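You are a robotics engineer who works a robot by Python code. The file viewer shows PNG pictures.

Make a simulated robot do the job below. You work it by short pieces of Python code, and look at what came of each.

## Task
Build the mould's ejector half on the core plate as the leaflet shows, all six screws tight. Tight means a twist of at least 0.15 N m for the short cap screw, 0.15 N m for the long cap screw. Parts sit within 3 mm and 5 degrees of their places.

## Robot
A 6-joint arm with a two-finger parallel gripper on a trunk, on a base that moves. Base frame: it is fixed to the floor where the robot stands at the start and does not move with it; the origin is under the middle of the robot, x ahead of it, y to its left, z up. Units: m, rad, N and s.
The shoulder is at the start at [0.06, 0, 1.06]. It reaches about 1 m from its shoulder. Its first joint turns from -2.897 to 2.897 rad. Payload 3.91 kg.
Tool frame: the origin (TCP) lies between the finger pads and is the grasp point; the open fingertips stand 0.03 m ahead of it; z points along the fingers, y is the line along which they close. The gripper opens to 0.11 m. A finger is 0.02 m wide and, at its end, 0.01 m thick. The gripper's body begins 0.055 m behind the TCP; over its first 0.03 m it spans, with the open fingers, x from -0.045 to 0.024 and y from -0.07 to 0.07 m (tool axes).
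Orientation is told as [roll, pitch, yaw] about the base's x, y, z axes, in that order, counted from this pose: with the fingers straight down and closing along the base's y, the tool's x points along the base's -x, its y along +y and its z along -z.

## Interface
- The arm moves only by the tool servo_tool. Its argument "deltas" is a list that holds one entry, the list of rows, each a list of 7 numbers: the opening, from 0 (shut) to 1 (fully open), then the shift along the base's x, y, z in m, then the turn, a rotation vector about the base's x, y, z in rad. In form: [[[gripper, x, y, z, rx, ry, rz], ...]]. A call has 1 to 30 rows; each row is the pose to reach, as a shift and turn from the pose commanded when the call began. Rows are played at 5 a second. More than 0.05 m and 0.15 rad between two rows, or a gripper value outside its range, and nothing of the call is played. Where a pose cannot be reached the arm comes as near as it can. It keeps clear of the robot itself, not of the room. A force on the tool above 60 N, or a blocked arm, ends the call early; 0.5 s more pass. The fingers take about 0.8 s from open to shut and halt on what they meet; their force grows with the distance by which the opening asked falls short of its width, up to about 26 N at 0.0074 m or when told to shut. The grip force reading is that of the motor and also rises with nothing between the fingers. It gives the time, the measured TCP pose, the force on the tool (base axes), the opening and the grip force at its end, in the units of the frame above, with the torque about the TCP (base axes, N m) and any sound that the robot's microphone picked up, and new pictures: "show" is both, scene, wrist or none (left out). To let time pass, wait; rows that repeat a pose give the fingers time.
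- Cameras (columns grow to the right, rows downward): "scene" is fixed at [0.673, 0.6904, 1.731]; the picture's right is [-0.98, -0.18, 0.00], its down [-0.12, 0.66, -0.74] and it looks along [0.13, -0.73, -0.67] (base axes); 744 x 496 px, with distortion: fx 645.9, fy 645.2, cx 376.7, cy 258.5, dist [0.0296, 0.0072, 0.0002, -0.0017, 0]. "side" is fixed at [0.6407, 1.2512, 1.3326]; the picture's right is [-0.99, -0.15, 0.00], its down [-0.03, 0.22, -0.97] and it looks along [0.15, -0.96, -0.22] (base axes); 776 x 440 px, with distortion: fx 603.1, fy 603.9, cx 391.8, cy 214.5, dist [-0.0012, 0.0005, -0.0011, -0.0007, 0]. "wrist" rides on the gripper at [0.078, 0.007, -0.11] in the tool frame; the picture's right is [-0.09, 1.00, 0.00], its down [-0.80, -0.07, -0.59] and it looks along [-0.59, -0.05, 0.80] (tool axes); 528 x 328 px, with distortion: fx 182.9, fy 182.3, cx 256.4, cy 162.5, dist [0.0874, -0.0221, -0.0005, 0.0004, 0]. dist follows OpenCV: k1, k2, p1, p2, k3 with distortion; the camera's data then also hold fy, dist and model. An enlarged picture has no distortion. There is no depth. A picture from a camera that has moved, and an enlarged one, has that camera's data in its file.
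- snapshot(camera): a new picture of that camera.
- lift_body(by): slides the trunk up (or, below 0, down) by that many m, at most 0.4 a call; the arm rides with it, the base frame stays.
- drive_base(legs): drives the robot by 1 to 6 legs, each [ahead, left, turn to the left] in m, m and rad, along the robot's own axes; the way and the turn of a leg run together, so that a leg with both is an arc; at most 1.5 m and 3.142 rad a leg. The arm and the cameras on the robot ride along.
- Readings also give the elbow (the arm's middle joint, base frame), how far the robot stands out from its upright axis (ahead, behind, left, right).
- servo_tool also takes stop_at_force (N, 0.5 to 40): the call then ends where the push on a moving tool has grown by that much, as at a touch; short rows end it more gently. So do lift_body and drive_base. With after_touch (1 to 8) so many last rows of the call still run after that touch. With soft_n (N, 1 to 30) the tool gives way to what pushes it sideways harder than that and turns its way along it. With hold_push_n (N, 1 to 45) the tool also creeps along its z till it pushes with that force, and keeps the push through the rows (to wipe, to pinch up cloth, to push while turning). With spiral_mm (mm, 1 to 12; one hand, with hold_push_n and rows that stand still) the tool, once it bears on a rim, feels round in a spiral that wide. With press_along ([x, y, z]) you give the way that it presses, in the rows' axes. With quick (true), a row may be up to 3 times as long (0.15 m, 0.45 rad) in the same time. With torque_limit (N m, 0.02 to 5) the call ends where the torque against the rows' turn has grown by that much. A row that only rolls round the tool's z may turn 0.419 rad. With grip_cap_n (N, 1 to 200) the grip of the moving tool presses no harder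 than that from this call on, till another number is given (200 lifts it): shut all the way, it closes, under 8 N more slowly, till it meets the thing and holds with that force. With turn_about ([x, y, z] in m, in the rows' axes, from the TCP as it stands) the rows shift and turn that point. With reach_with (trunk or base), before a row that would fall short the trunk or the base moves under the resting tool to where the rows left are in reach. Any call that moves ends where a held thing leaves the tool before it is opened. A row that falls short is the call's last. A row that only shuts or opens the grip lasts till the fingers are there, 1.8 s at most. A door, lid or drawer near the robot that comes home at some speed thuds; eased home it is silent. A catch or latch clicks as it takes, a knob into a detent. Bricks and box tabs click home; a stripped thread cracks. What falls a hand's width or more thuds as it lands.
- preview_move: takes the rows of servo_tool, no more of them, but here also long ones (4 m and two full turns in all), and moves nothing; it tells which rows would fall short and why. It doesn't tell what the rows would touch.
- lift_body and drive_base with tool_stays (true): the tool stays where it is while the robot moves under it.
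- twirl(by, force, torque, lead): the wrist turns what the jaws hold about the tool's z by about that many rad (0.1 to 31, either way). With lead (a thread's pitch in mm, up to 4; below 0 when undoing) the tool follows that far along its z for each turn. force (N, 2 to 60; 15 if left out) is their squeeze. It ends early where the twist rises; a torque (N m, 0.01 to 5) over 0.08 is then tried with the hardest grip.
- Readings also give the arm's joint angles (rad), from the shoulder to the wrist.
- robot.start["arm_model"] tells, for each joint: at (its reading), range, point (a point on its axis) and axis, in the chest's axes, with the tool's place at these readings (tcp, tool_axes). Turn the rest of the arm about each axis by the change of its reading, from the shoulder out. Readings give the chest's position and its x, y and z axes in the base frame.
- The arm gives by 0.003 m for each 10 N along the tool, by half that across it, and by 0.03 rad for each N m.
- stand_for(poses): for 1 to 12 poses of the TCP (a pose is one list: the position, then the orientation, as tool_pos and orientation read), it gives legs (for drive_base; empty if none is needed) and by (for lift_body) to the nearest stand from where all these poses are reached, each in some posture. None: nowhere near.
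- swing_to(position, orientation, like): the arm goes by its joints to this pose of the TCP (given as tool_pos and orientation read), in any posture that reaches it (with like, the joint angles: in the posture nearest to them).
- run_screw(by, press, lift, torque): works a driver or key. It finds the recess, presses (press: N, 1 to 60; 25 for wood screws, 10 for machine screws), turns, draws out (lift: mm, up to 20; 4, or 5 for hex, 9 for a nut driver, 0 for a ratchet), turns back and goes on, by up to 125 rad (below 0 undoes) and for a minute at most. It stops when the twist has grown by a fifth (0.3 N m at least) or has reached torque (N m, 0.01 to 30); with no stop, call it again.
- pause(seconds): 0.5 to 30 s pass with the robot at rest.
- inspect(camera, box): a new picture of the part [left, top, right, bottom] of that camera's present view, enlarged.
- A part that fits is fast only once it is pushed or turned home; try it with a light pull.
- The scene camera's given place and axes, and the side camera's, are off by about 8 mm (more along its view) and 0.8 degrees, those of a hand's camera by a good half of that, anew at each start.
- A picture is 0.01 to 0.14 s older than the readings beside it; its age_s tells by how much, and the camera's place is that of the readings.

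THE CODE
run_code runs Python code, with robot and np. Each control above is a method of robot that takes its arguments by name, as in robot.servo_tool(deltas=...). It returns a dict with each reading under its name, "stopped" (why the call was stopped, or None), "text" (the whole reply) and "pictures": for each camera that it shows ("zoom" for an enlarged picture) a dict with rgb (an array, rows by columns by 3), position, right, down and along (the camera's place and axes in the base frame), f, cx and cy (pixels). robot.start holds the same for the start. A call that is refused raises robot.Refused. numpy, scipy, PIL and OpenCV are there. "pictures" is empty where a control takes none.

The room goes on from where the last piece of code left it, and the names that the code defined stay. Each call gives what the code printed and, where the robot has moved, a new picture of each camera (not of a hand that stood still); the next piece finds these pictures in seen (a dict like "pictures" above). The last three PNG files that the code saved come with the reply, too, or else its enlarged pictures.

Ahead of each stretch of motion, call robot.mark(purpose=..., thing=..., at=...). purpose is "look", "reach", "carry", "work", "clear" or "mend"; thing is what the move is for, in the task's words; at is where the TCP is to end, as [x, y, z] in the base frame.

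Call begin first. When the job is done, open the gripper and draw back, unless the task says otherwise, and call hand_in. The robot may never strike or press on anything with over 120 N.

Request:
begin()

```text
The code runs in /workdir/runs/start0.
clock: 0.0
tool_pos: [0.4176, 0.132, 1.1651]
orientation: [-0.001, 0.0, 0.0]
contact_force: [-0.7, 0.5, 0.1]
moment: [0.04, 0.0, -0.01]
finger_gap: 0.1099
finger_force: 0.0
joint angles: [-0.524, 0.192, 0.0, 1.58, 0.0, 1.37, 0.524]
elbow: [0.0896, 0.0163, 1.4915]
trunk travel left (down, up): [-0.475, 0.065]
robot x, y, heading: [0.003, -0.0038, -0.001]
stands out: [0.467, 0.28, 0.28, 0.28]
chest position: [0.0004, 0.0011, 1.0593]
chest axes: [[1.0, 0.0, -0.0004], [0.0, 1.0, -0.0004], [0.0004, 0.0004, 1.0]]
at 0 s; pictures: scene, wrist, side
```

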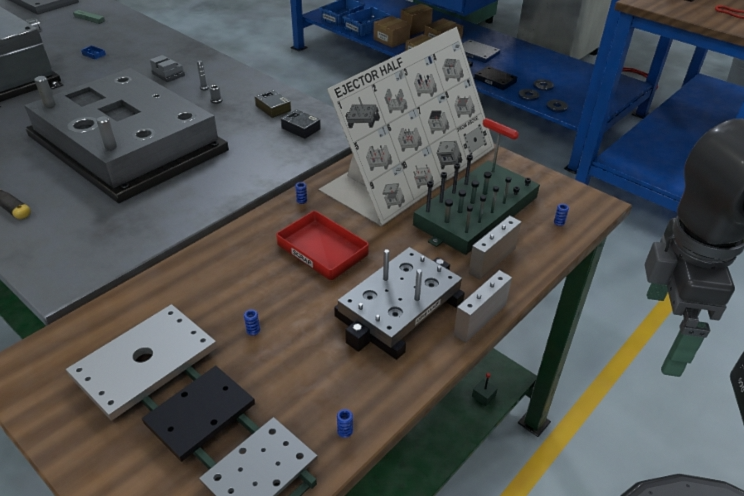

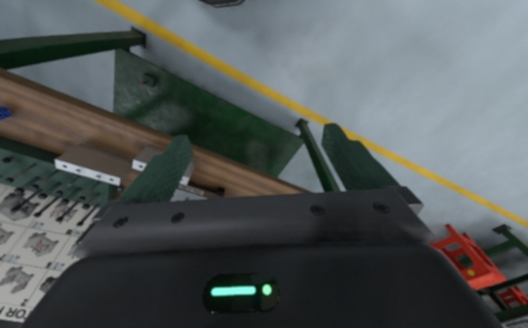

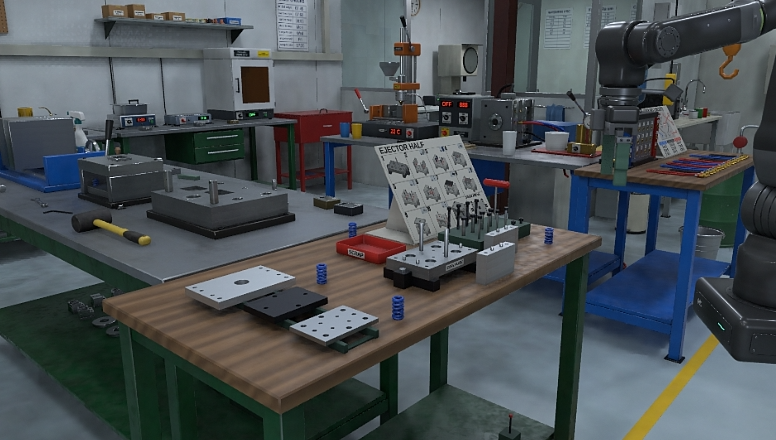

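```python
from PIL import Image
import json
print(robot.start.keys())
print(robot.start['arm_model'])
for k,v in robot.start['pictures'].items():
    print(k,{a:b for a,b in v.items() if a!='rgb'})
r=robot.inspect(camera='scene',box=[320,20,500,230])
print(r['text'])
z=r['pictures']['zoom']
print(z['rgb'].shape,{a:b for a,b in z.items() if a!='rgb'})
r=robot.inspect(camera='side',box=[370,130,500,250])
```

```text
dict_keys(['stopped', 'text', 'clock', 'tool_pos', 'orientation', 'contact_force', 'moment', 'finger_gap', 'finger_force', 'joint angles', 'elbow', 'trunk travel left (down, up)', 'robot x, y, heading', 'stands out', 'chest position', 'chest axes', 'pictures', 'arm_model'])
{'at': [-0.5229, 0.19129, 0.0, 1.57987, 0.0, 1.37043, 0.5229], 'range': [[-2.86234, 2.86234], [-1.46608, 2.05949], [0.0, 0.0], [0.03491, 2.6529], [-2.86234, 2.86234], [-2.00713, 2.00713], [-3.00197, 3.00197]], 'point': [[0.0597, -0.0003, -0.1799], [0.0596, -0.0004, 0.0001], [0.0808, 0.0118, 0.1268], [0.0877, 0.0157, 0.4318], [0.177, 0.0672, 0.3599], [0.4173, 0.1306, 0.3113], [0.4174, 0.1306, 0.2413]], 'axis': [[0.0004, 0.0004, -1.0], [-0.4994, 0.8664, 0.0002], [0.0, 0.0, 0.0], [-0.4994, 0.8664, 0.0002], [0.8491, 0.4895, -0.1985], [-0.4994, 0.8664, 0.0001], [0.0004, 0.0004, -1.0]], 'slides': [False, False, False, False, False, False, False], 'tcp': [0.4174, 0.1307, 0.1063], 'tool_axes': [[-1.0, -0.0001, -0.0004], [-0.0001, 1.0, 0.0004], [0.0004, 0.0004, -1.0]]}
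scene {'position': array([0.673 , 0.6904, 1.731 ]), 'right': array([-0.9843, -0.1764,  0.    ]), 'down': array([-0.1178,  0.6574, -0.7442]), 'along': array([ 0.1313, -0.7326, -0.6679]), 'f': 645.9, 'cx': 376.7, 'cy': 258.5, 'fy': 645.2, 'dist': array([ 0.0296,  0.0072,  0.0002, -0.0017,  0.    ]), 'model': 'radial', 'age_s': 0.035}
wrist {'position': array([0.3385, 0.1382, 1.2748]), 'right': array([ 0.0884,  0.9961, -0.0018]), 'down': array([ 0.8018, -0.0701,  0.5935]), 'along': array([ 0.591 , -0.0539, -0.8049]), 'f': 182.9, 'cx': 256.4, 'cy': 162.5, 'fy': 182.3, 'dist': array([ 0.0874, -0.0221, -0.0005,  0.0004,  0.    ]), 'model': 'radial', 'age_s': 0.026}
side {'position': array([0.6407, 1.2512, 1.3326]), 'right': array([-0.9888, -0.1491,  0.    ]), 'down': array([-0.0334,  0.2217, -0.9745]), 'along': array([ 0.1453, -0.9637, -0.2242]), 'f': 603.1, 'cx': 391.8, 'cy': 214.5, 'fy': 603.9, 'dist': array([-0.0012,  0.0005, -0.0011, -0.0007,  0.    ]), 'model': 'radial', 'age_s': 0.033}
2.39 times; it has an f, cx and cy of its own
(500, 744, 3) {'position': array([0.673 , 0.6904, 1.731 ]), 'right': array([-0.9843, -0.1764,  0.    ]), 'down': array([-0.1178,  0.6574, -0.7442]), 'along': array([ 0.1313, -0.7326, -0.6679]), 'f': 1543.8, 'cx': 292.3, 'cy': 568.4, 'age_s': 0.035}
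at 0 s; pictures: 002_zoom.png, 003_zoom.png
```

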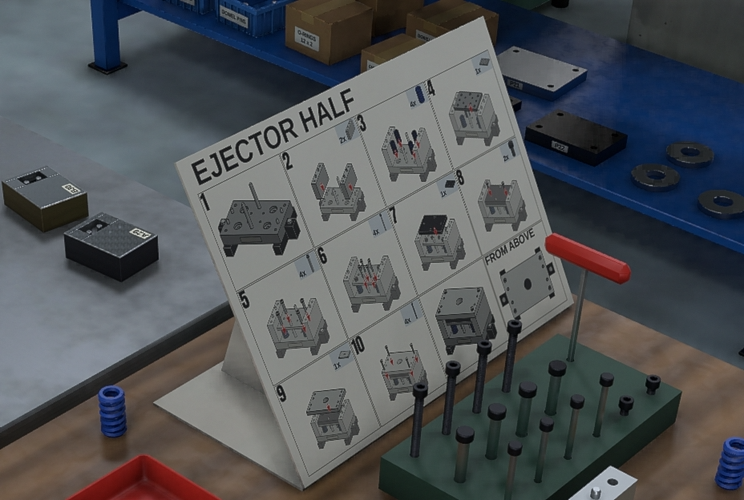

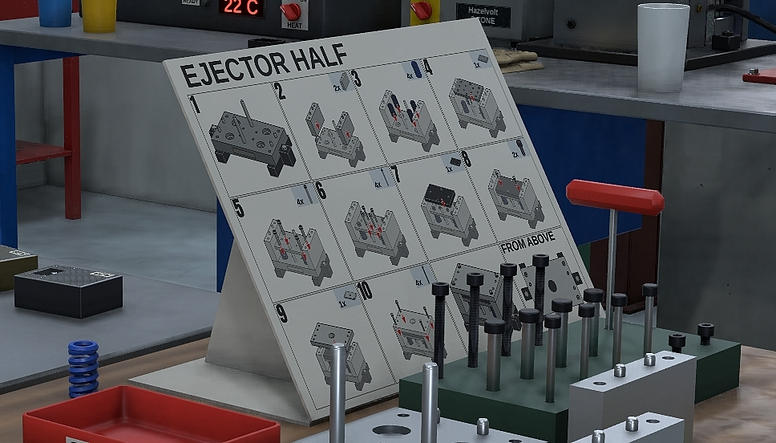

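```python
import cv2
def zoom(cam,box):
    r=robot.inspect(camera=cam,box=box)
    return r['pictures']['zoom']
def save(name,rgb,scale=1):
    im=Image.fromarray(np.asarray(rgb).astype(np.uint8))
    if scale!=1: im=im.resize((int(im.width*scale),int(im.height*scale)),Image.LANCZOS)
    im.save(name)
a=zoom('scene',[330,55,450,135]); print(a['rgb'].shape,a['f'])
save('a.png',a['rgb'],2)
a=zoom('scene',[380,35,500,115]); save('b.png',a['rgb'],2)
a=zoom('scene',[350,120,470,200]); save('c.png',a['rgb'],2)
```

```text
(500, 744, 3) 4008.7
at 0 s; pictures: a.png, b.png, c.png
```

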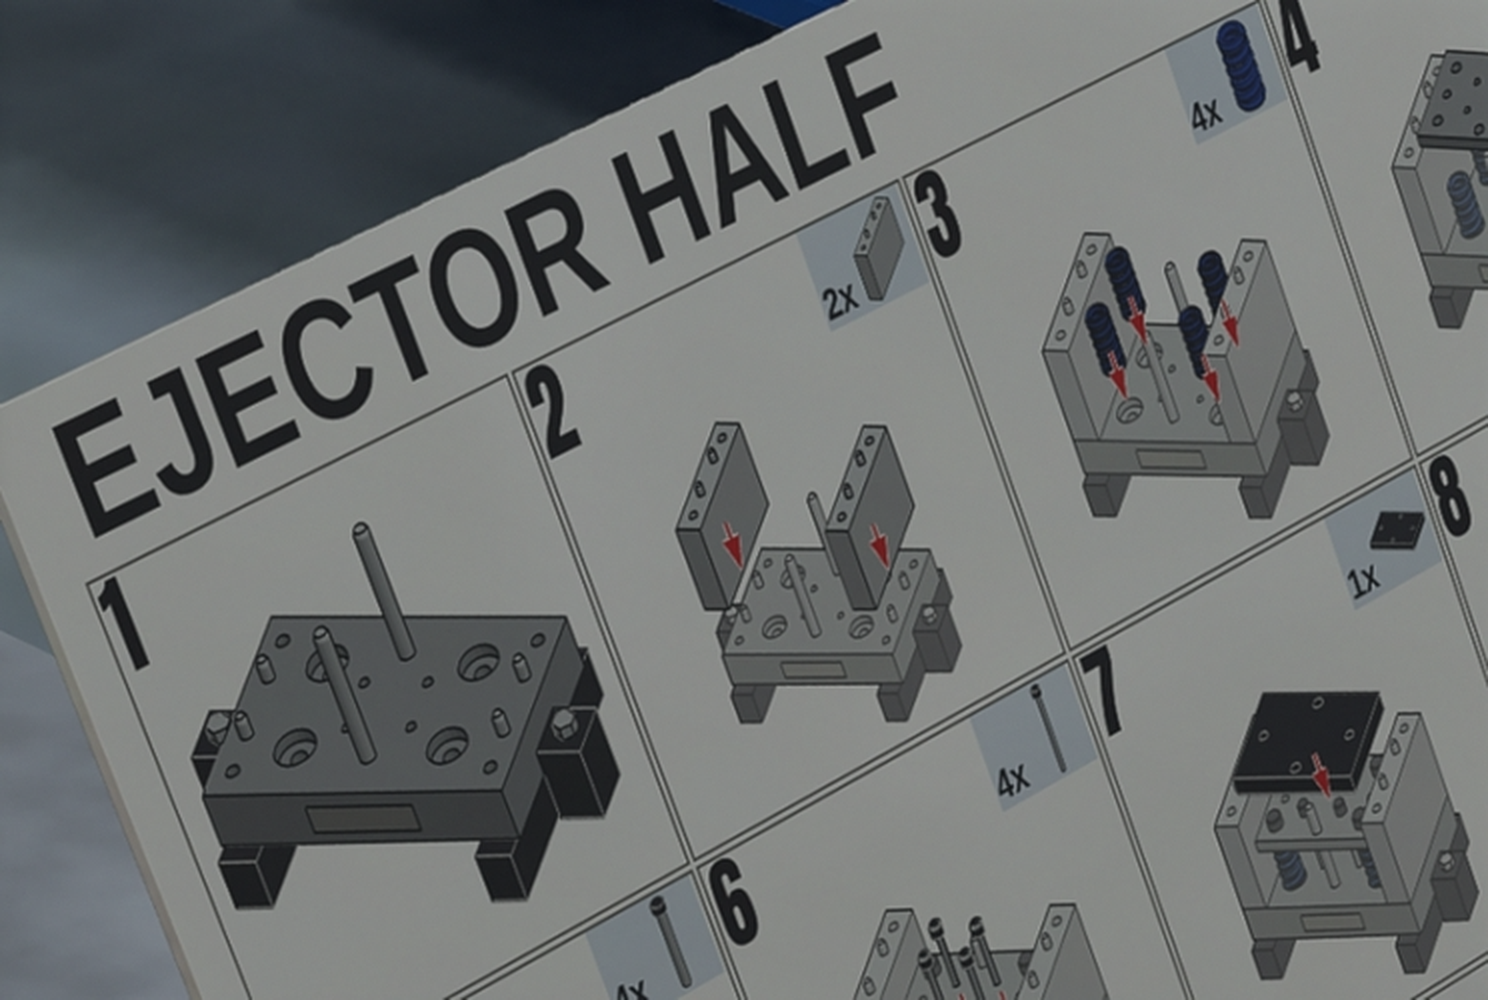

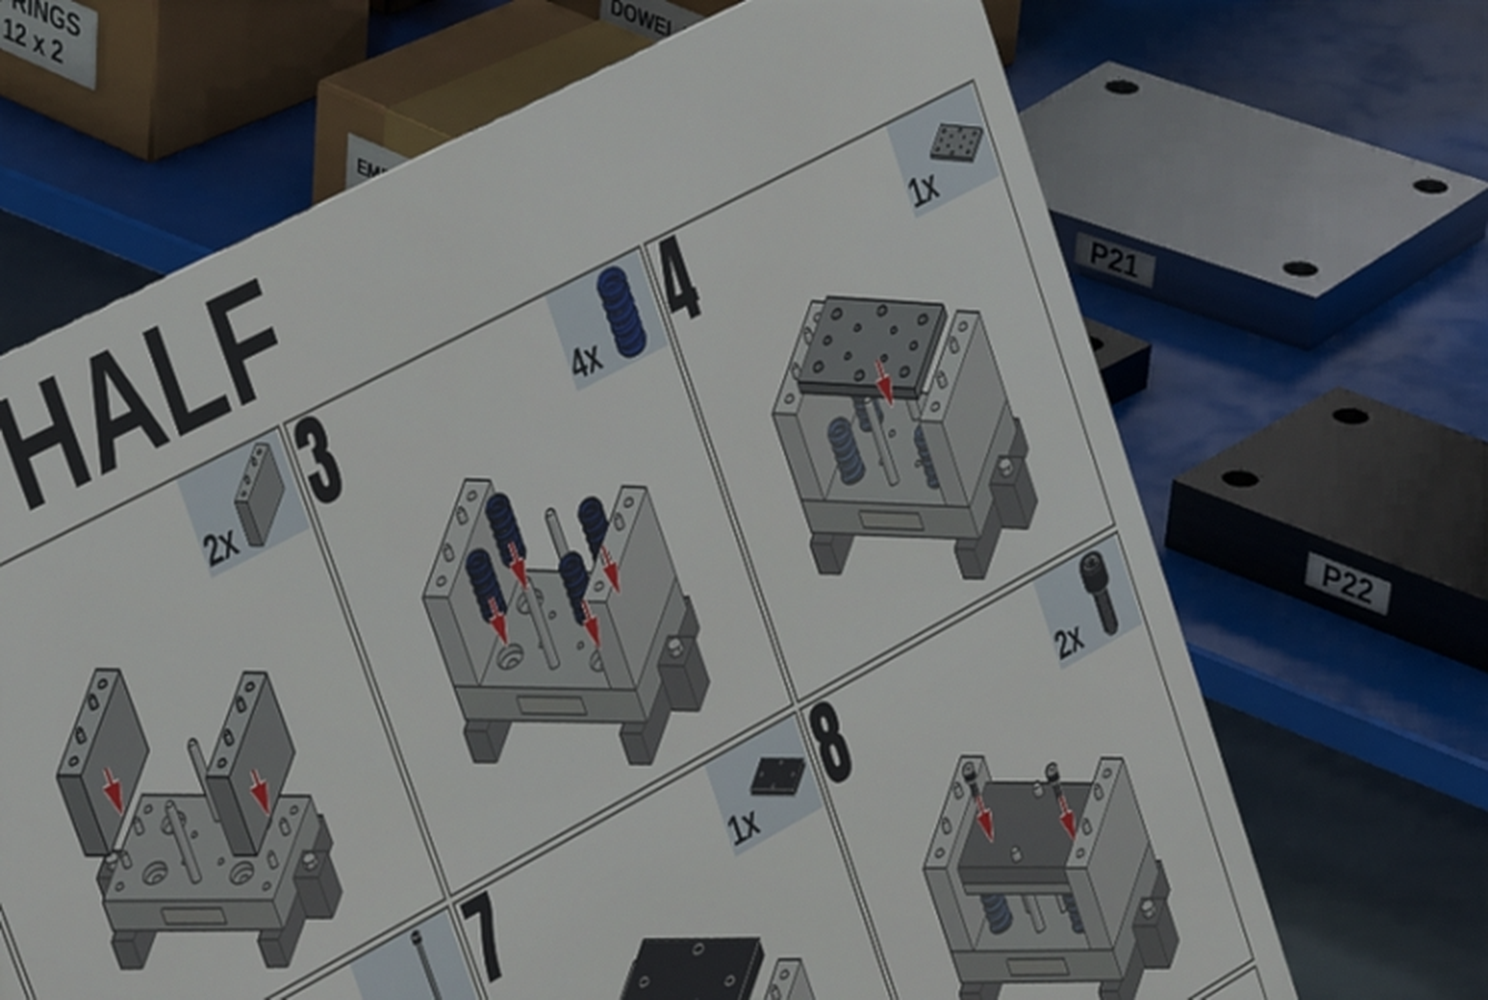

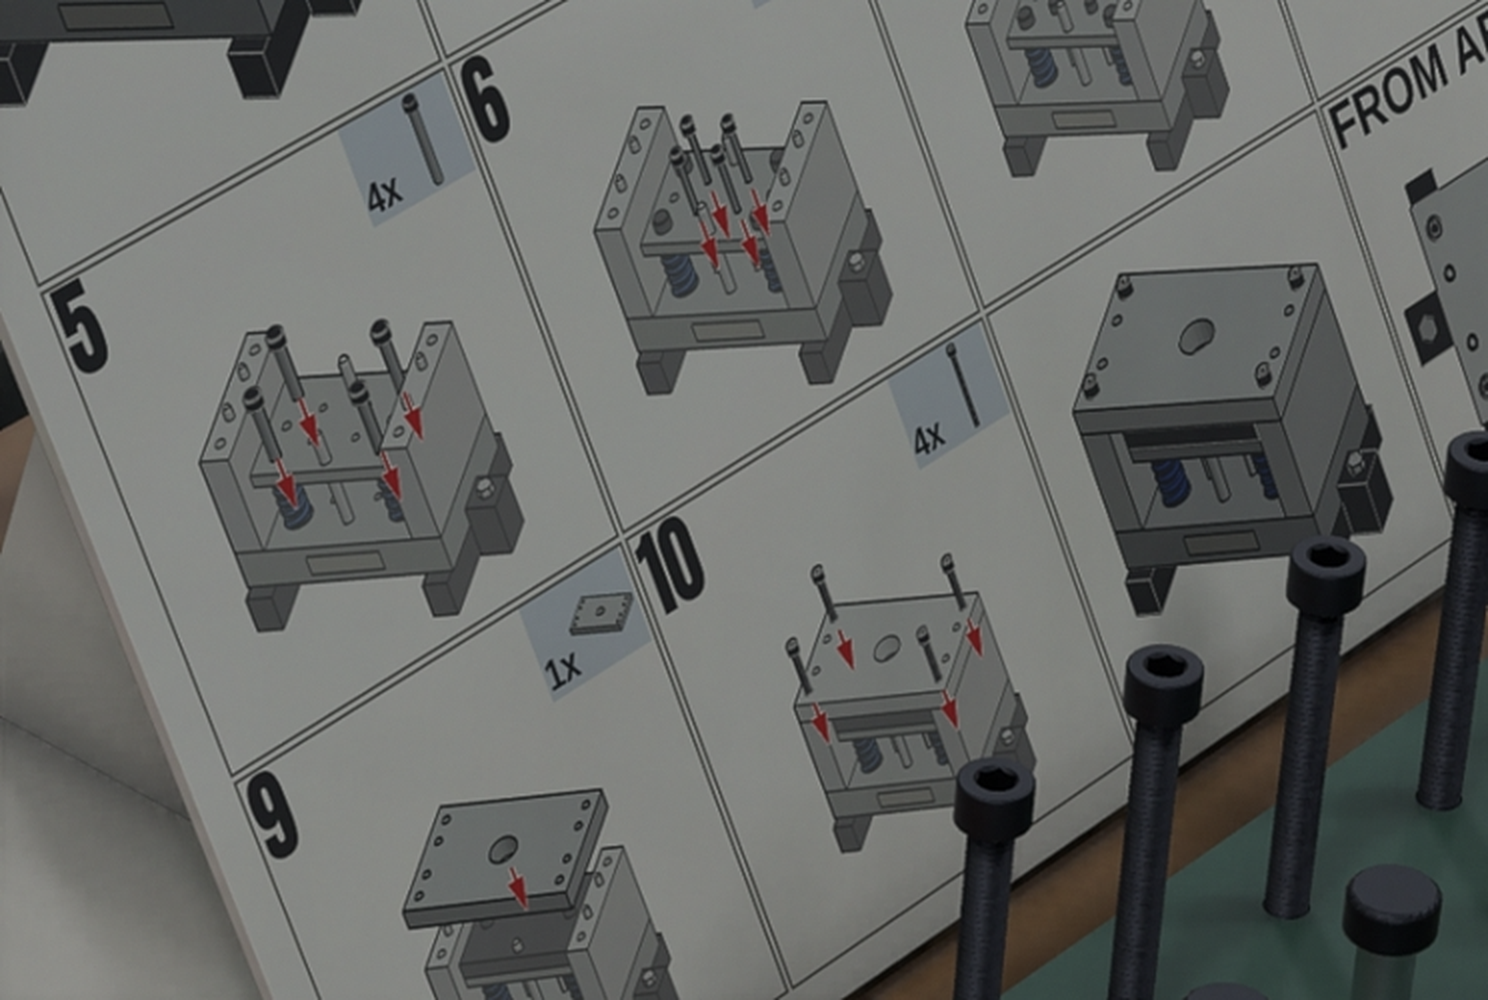

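```python
Z={}
Z['core']=zoom('scene',[325,235,475,365]); save('a.png',Z['core']['rgb'],2)
Z['rack']=zoom('scene',[405,110,555,260]); save('b.png',Z['rack']['rgb'],2)
Z['plates']=zoom('scene',[55,295,330,496]); save('c.png',Z['plates']['rgb'],2)
```

```text
at 0 s; pictures: a.png, b.png, c.png
```

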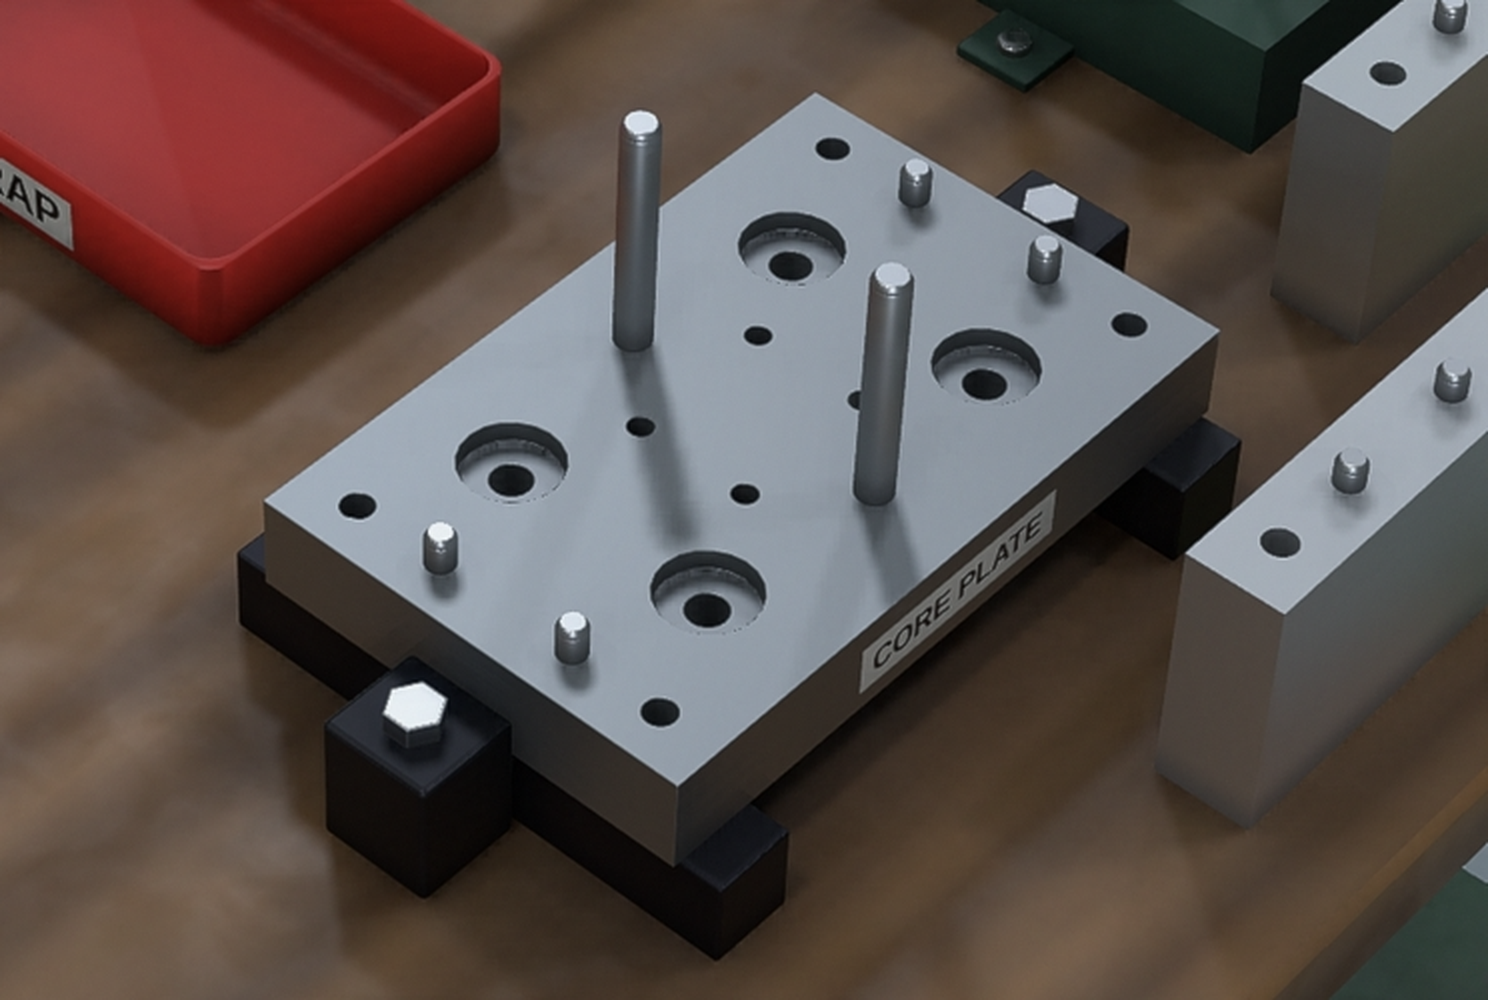

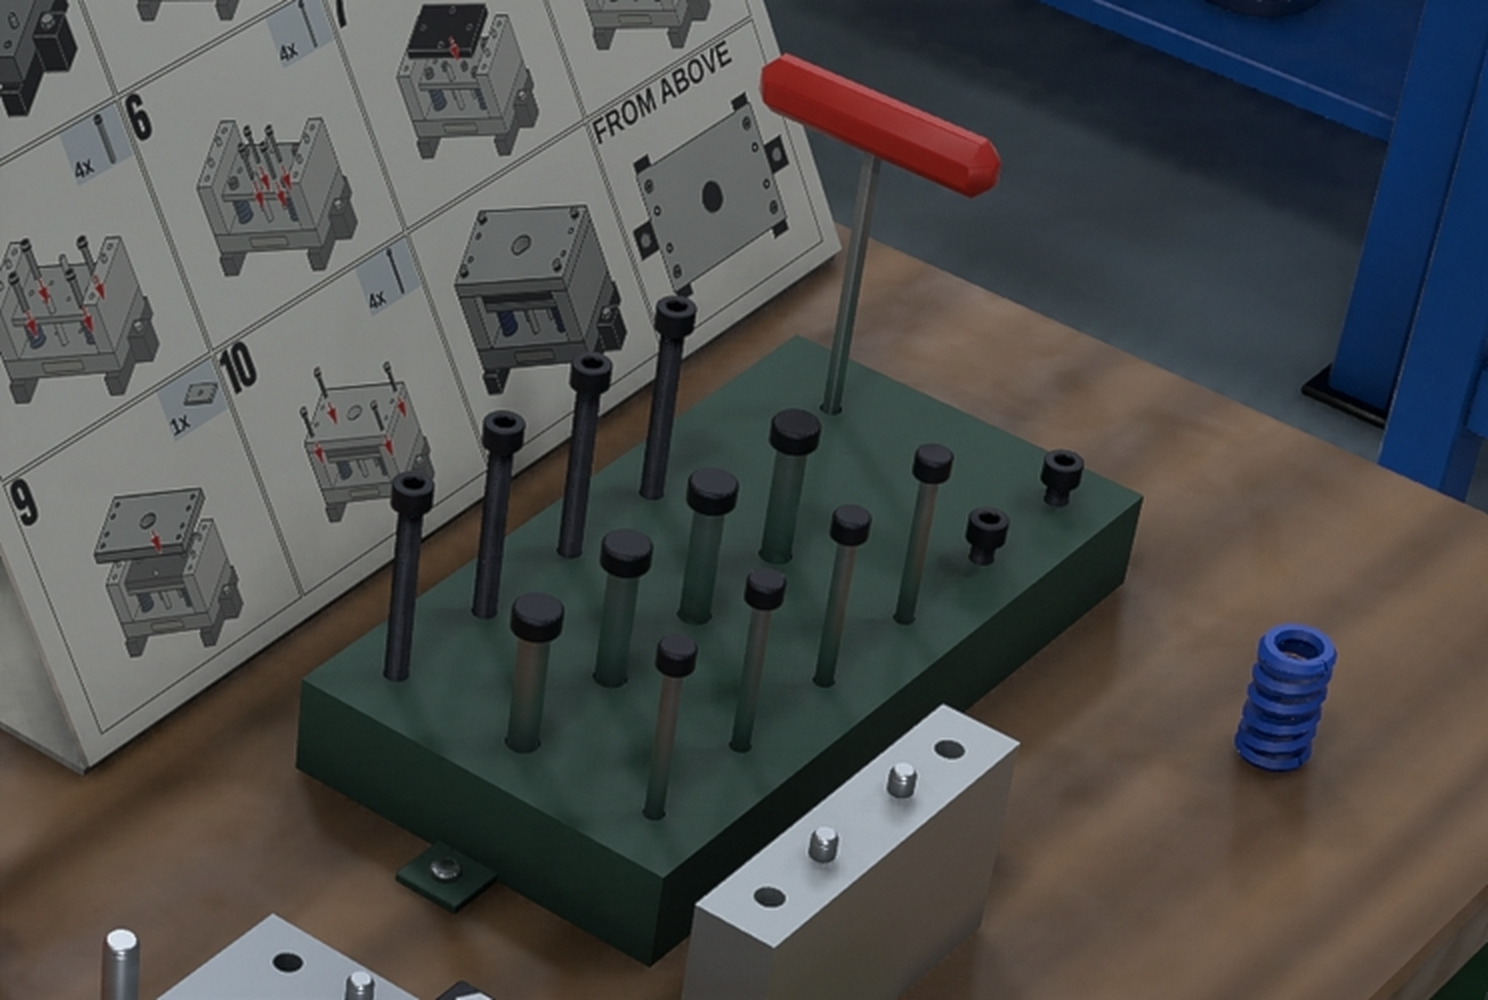

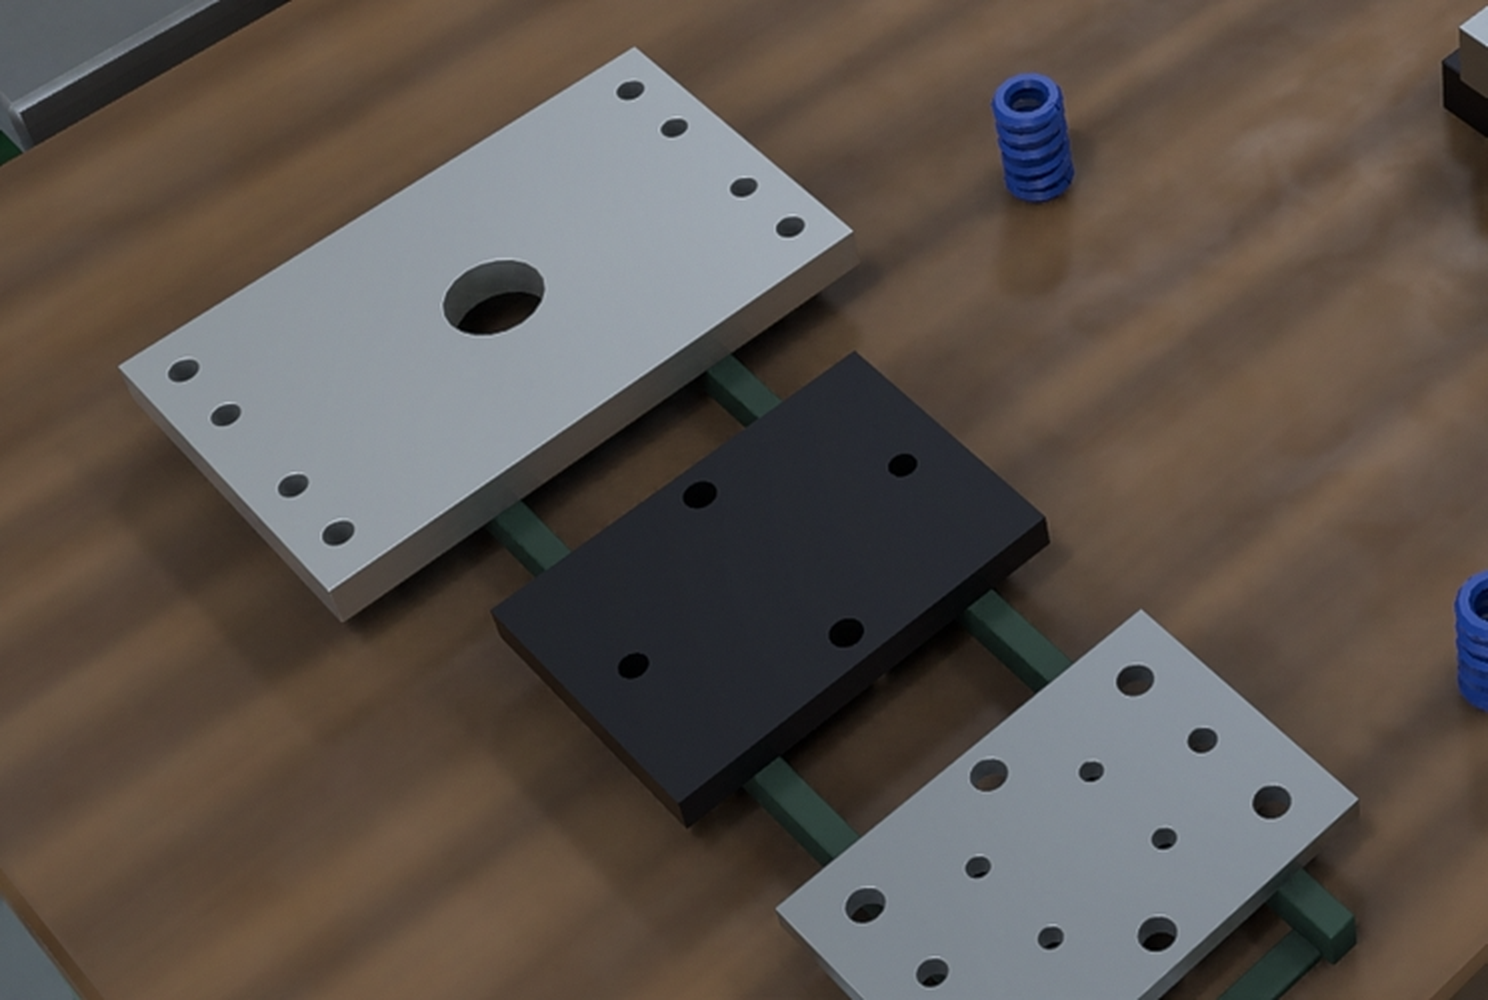

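```python
Z['core_s']=zoom('side',[375,210,525,300]); save('a.png',Z['core_s']['rgb'],2)
Z['rack_s']=zoom('side',[430,170,560,255]); save('b.png',Z['rack_s']['rgb'],2)
Z['plates_s']=zoom('side',[175,250,415,360]); save('c.png',Z['plates_s']['rgb'],2)
```

```text
at 0 s; pictures: a.png, b.png, c.png
```

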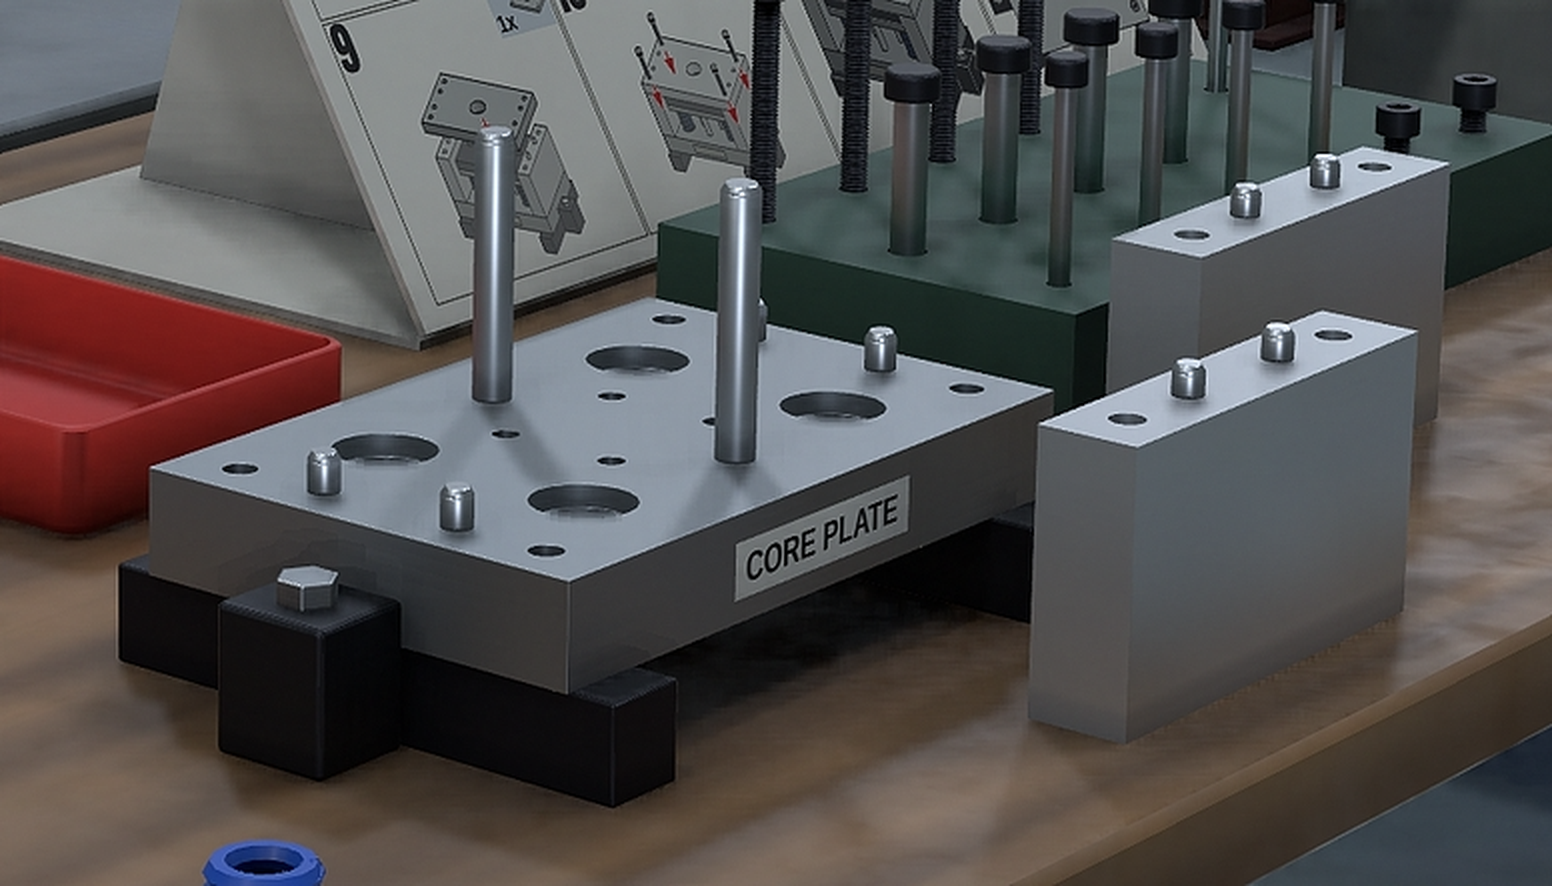

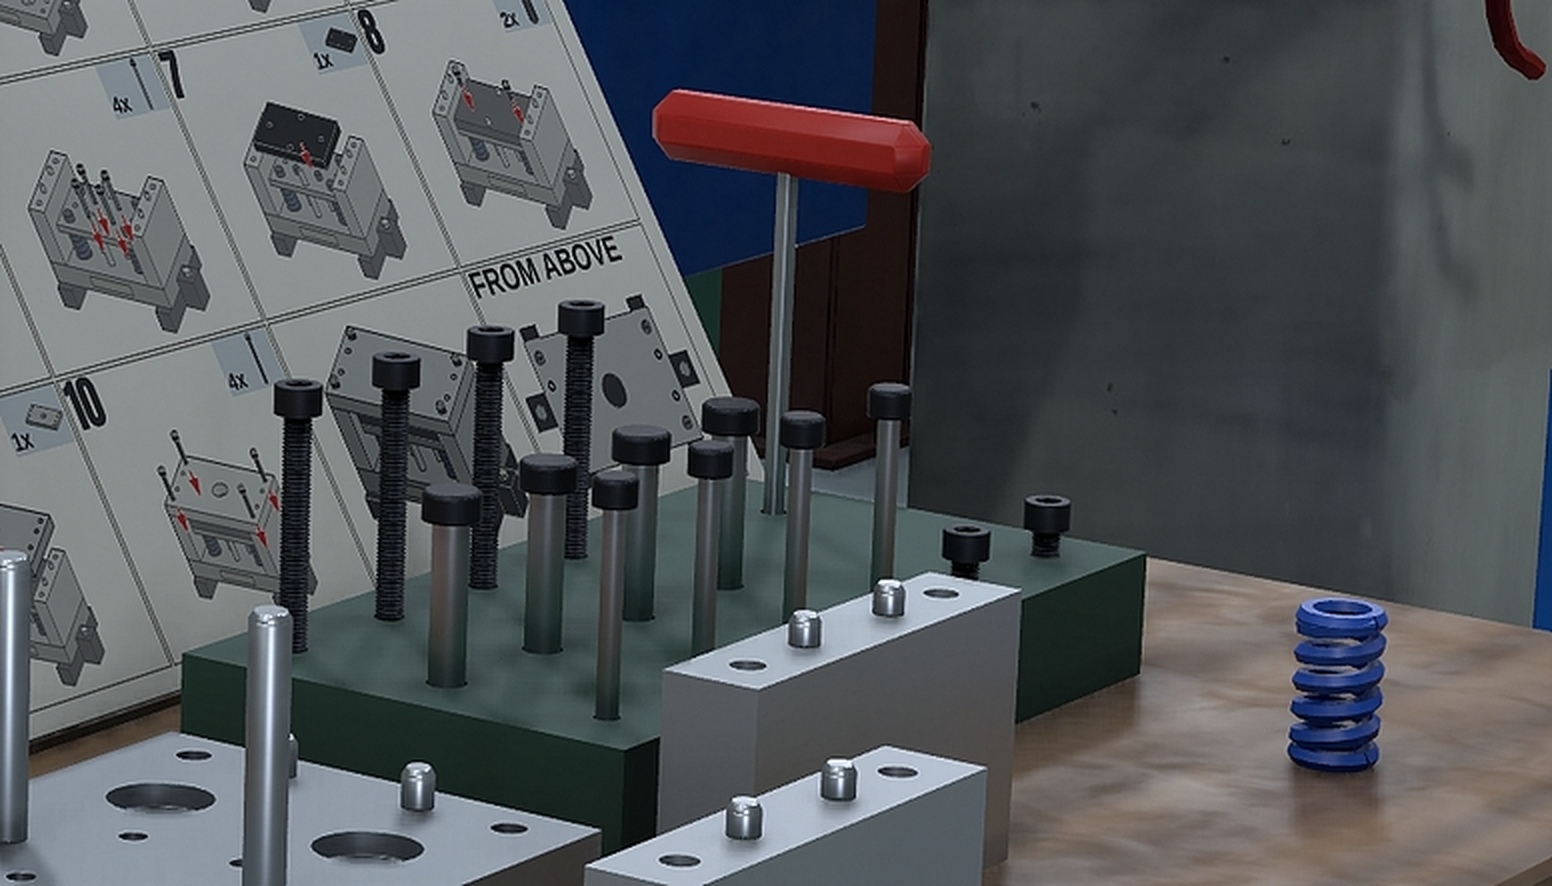

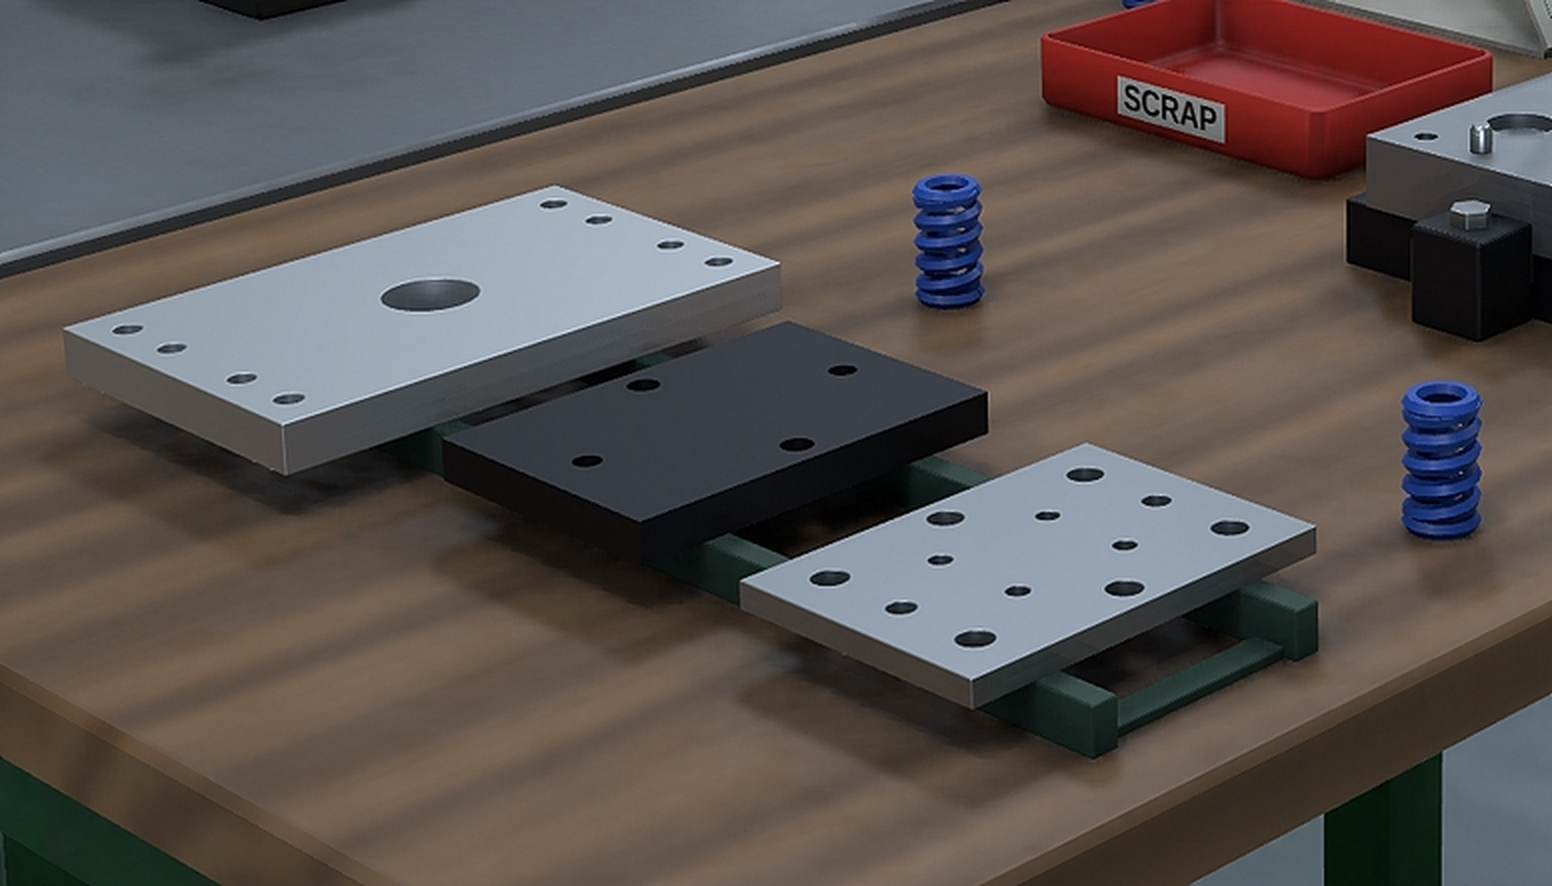

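```python
from scipy.spatial.transform import Rotation as Rot
from scipy.optimize import least_squares
np.set_printoptions(precision=4,suppress=True,linewidth=160)
def camR(p): 
    R=np.array([p['right'],p['down'],p['along']],float).T
    U,_,Vt=np.linalg.svd(R); return U@Vt
def nrm(p,uv,s=2):
    # normalised coords from a pixel in an s-times upscaled copy of the zoom
    u=(uv[0]+0.5)/s-0.5; v=(uv[1]+0.5)/s-0.5
    return np.array([(u-p['cx'])/p['f'],(v-p['cy'])/p['f']])
CAM0={k:(np.array(robot.start['pictures'][k]['position']),camR(robot.start['pictures'][k])) for k in ('scene','side')}
def ray(cam,n):
    o,R=cam; d=R@np.array([n[0],n[1],1.]); return o,d/np.linalg.norm(d)
def tri(rays):
    A=np.zeros((3,3));b=np.zeros(3)
    for o,d in rays:
        M=np.eye(3)-np.outer(d,d);A+=M;b+=M@o
    x=np.linalg.solve(A,b)
    return x,[np.linalg.norm(np.cross(x-o,d)) for o,d in rays]
OBS={}
def add(name,zs,a,zt,b): OBS[name]=(nrm(Z[zs],a),nrm(Z[zt],b))
for n,a,b in [('cA',(815,93),(648,298)),('cB',(1219,330),(1053,389)),('cC',(679,785),(568,581)),('cD',(265,499),(150,468)),
 ('hA',(832,148),(669,319)),('hB',(1129,324),(966,388)),('hC',(659,712),(546,550)),('hD',(357,505),(239,468)),
 ('dB',(1045,244),(880,330)),('dC',(573,621),(456,487)),('dD',(440,533),(323,453)),
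 ('gF',(640,123),(496,131)),('gN',(891,275),(740,184)),
 ('pA',(791,248),(637,359)),('pB',(986,366),(833,406)),('pC',(708,591),(583,499)),('pD',(511,462),(384,449)),
 ('eA',(757,335),(611,396)),('eD',(640,426),(505,434)),('eC',(744,493),(611,461)),
 ('cCb',(677,866),(568,692)),('foot',(718,960),(613,807)),('blk',(424,897),(322,780)),
 ('r1a',(1186,555),(1038,426)),('r1b',(1285,614),(1138,446)),('r1bb',(1249,829),(1126,743)),('r1h',(1280,542),(1127,419)),('r1d1',(1351,457),(1188,364)),('r1d2',(1453,367),(1277,327)),
 ('r2a',(1304,82),(1113,239)),('r2b',(1393,131),(1202,255)),('r2h',(1388,73),(1191,234))]:
    add(n,'core',a,'core_s',b)
for n,a,b in [('L1',(412,484),(298,385)),('L2',(503,422),(396,357)),('L3',(591,364),(491,331)),('L4',(676,306),(581,305)),
 ('R1',(538,606),(452,491)),('R2',(627,543),(548,460)),('R3',(713,480),(641,431)),('R4',(796,421),(731,403)),
 ('E1',(677,646),(615,476)),('E2',(766,579),(710,445)),('E3',(852,515),(802,416)),('E4',(934,454),(889,388)),
 ('S1',(988,518),(966,530)),('S2',(1062,460),(1047,500)),
 ('kA',(302,681),(183,655)),('kB',(663,878),(625,749)),('kC',(1143,495),(1146,553)),('key0',(831,410),(774,512)),
 ('r2c',(1020,742),(1021,590)),('r2d',(944,704),(932,572)),('r2h2',(949,749),(940,593)),('r2d1',(824,833),(805,614)),('r2d2',(902,770),(889,584)),
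 ('sp1',(1297,645),(1341,608))]:
    add(n,'rack',a,'rack_s',b)
for n,a,b in [('TA',(635,46),(555,184)),('TB',(853,231),(780,263)),('TC',(331,591),(283,424)),('TD',(119,368),(64,329)),('TCb',(343,622),(285,475)),('Tc',(493,297),(430,295)),
 ('Th1',(630,90),(553,204)),('Th2',(674,127),(598,219)),('Th3',(743,187),(670,245)),('Th4',(790,226),(718,261)),
 ('Th5',(183,370),(127,330)),('Th6',(226,414),(171,348)),('Th7',(293,485),(241,378)),('Th8',(338,532),(288,399)),
 ('BA',(855,351),(788,320)),('BB',(1046,517),(988,392)),('BC',(680,799),(641,521)),('BD',(492,611),(443,437)),
 ('Bg1',(699,494),(643,385)),('Bg2',(846,632),(796,444)),('Bs1',(902,465),(842,370)),('Bs2',(633,665),(586,461)),
 ('PA',(1141,609),(1087,443)),('PB',(1358,800),(1316,526)),('PD',(776,909),(741,580)),
 ('PrA',(1135,680),(1085,474)),('PrB',(1272,802),(1229,527)),('PrD',(865,905),(829,578)),('Pg1',(988,775),(945,518)),('Pg2',(1157,933),(1124,588)),
 ('Ps1',(1202,740),(1156,500)),('Ps2',(932,972),(901,607)),('PeA',(1091,771),(1047,516)),('PeB',(1164,838),(1124,545)),('PeC',(1050,937),(1017,591)),('PeD',(978,867),(940,560)),
 ('sp2',(1027,96),(946,184))]:
    add(n,'plates',a,'plates_s',b)
P0={}
for n,(a,b) in OBS.items():
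    x,e=tri([ray(CAM0['scene'],a),ray(CAM0['side'],b)]);P0[n]=x
    print(n,x,round(e[0]*1000,1))
```

```text
cA [ 0.7624 -0.2389  0.9229] 14.0
cB [ 0.657  -0.1738  0.9208] 13.8
cC [ 0.7614 -0.0131  0.9187] 12.6
cD [ 0.867  -0.0788  0.9211] 13.0
hA [ 0.7554 -0.2192  0.9229] 14.0
hB [ 0.6782 -0.172   0.9208] 13.8
hC [ 0.7686 -0.0322  0.9196] 13.0
hD [ 0.846  -0.0803  0.9215] 13.0
dB [ 0.7002 -0.1847  0.9315] 13.8
dC [ 0.7905 -0.0467  0.9293] 12.7
dD [ 0.8241 -0.067   0.93  ] 12.9
gF [ 0.7923 -0.1448  0.9896] 13.1
gN [ 0.7304 -0.1072  0.9876] 12.8
pA [ 0.7605 -0.182   0.9226] 13.7
pB [ 0.71   -0.1516  0.921 ] 13.7
pC [ 0.7635 -0.069   0.9206] 13.1
pD [ 0.814  -0.1001  0.9215] 13.2
eA [ 0.7643 -0.1518  0.9215] 13.6
eD [ 0.7868 -0.1173  0.9212] 13.3
eC [ 0.7599 -0.1009  0.9203] 13.4
cCb [ 0.7612 -0.0123  0.8928] 12.8
foot [ 0.7507 -0.0086  0.8674] 13.1
blk [ 0.8176 -0.0134  0.869 ] 13.4
r1a [ 0.6593 -0.0819  0.9383] 13.1
r1b [ 0.6365 -0.0678  0.9386] 13.1
r1bb [ 0.6372 -0.0679  0.8669] 13.6
r1h [ 0.639  -0.0894  0.9386] 13.2
r1d1 [ 0.6253 -0.111   0.9462] 13.4
r1d2 [ 0.6041 -0.1433  0.947 ] 13.6
r2a [ 0.6434 -0.2431  0.9415] 14.1
r2b [ 0.6211 -0.2284  0.9418] 14.2
r2h [ 0.6235 -0.25    0.9416] 14.1
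L1 [ 0.7408 -0.3734  0.9818] 14.5
L2 [ 0.7169 -0.4103  0.9822] 14.8
L3 [ 0.6929 -0.4463  0.9825] 15.1
L4 [ 0.6691 -0.4835  0.9828] 15.2
R1 [ 0.6991 -0.3494  0.9598] 14.5
R2 [ 0.6753 -0.3847  0.9607] 14.8
R3 [ 0.6514 -0.4222  0.9608] 15.1
R4 [ 0.6275 -0.4583  0.9614] 15.5
E1 [ 0.6571 -0.3222  0.9711] 14.4
E2 [ 0.6333 -0.359   0.9716] 14.6
E3 [ 0.6094 -0.3958  0.9718] 14.9
E4 [ 0.5858 -0.432   0.9722] 15.1
S1 [ 0.5625 -0.4696  0.9246] 15.9
S2 [ 0.539  -0.5053  0.9255] 16.4
kA [ 0.7696 -0.3654  0.9094] 14.9
kB [ 0.6527 -0.294   0.9071] 14.8
kC [ 0.5103 -0.5149  0.9086] 16.4
key0 [ 0.6135 -0.5413  0.9115] 16.3
r2c [ 0.5544 -0.3336  0.9415] 14.8
r2d [ 0.5765 -0.3466  0.9424] 15.2
r2h2 [ 0.5749 -0.3258  0.942 ] 14.7
r2d1 [ 0.6098 -0.2718  0.9491] 14.5
r2d2 [ 0.5887 -0.3042  0.9493] 14.8
sp1 [ 0.4649 -0.4335  0.9144] 16.2
TA [ 1.1559 -0.0313  0.9063] 13.1
TB [1.0512 0.0341 0.9031] 12.7
TC [1.1565 0.1969 0.9019] 12.3
TD [1.2615 0.1316 0.9043] 13.0
TCb [1.1573 0.1968 0.8853] 12.5
Tc [1.1568 0.0825 0.9037] 12.9
Th1 [ 1.1494 -0.0117  0.9054] 13.1
Th2 [1.1277 0.0018 0.9051] 12.9
Th3 [1.0943 0.0228 0.904 ] 13.0
Th4 [1.0725 0.0361 0.9036] 12.8
Th5 [1.2414 0.1283 0.9037] 13.0
Th6 [1.2194 0.1419 0.9035] 12.7
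Th7 [1.1858 0.1633 0.9029] 12.6
Th8 [1.1642 0.1766 0.902 ] 12.5
BA [1.0341 0.0798 0.8996] 12.5
BB [0.9535 0.1297 0.8973] 12.4
BC [1.0273 0.2417 0.896 ] 12.1
BD [1.1071 0.1931 0.8988] 12.3
Bg1 [1.0622 0.1414 0.8986] 12.6
Bg2 [0.9999 0.1804 0.8972] 12.1
Bs1 [1.0039 0.1195 0.8983] 12.5
Bs2 [1.0582 0.2027 0.8974] 12.2
PA [0.9164 0.1532 0.8913] 12.3
PB [0.836  0.2039 0.8895] 11.9
PD [0.9893 0.267  0.8908] 12.0
PrA [0.9111 0.1775 0.8911] 12.1
PrB [0.8605 0.2092 0.89  ] 11.8
PrD [0.9653 0.2611 0.8903] 11.8
Pg1 [0.9441 0.2158 0.8909] 12.1
Pg2 [0.8817 0.2544 0.8892] 11.8
Ps1 [0.8859 0.1934 0.8906] 12.0
Ps2 [0.9398 0.2771 0.8899] 11.8
PeA [0.9151 0.2089 0.8903] 12.0
PeB [0.8881 0.2258 0.8898] 11.8
PeC [0.9109 0.261  0.8894] 11.8
PeD [0.9377 0.2442 0.8901] 11.9
sp2 [ 1.0089 -0.0261  0.914 ] 12.7
at 0 s; pictures: none, as the robot has not moved
```

```python
Z['g0']=zoom('scene',[620,260,744,390]); save('a.png',Z['g0']['rgb'],2)
Z['g0_s']=zoom('side',[560,100,690,195]); save('b.png',Z['g0_s']['rgb'],2)
Z['w0']=zoom('wrist',[0,90,230,260]); save('c.png',Z['w0']['rgb'],2)
print(Z['w0']['rgb'].shape,Z['w0']['f'])
```

```text
(328, 528, 3) 358.9
at 0 s; pictures: a.png, b.png, c.png
```

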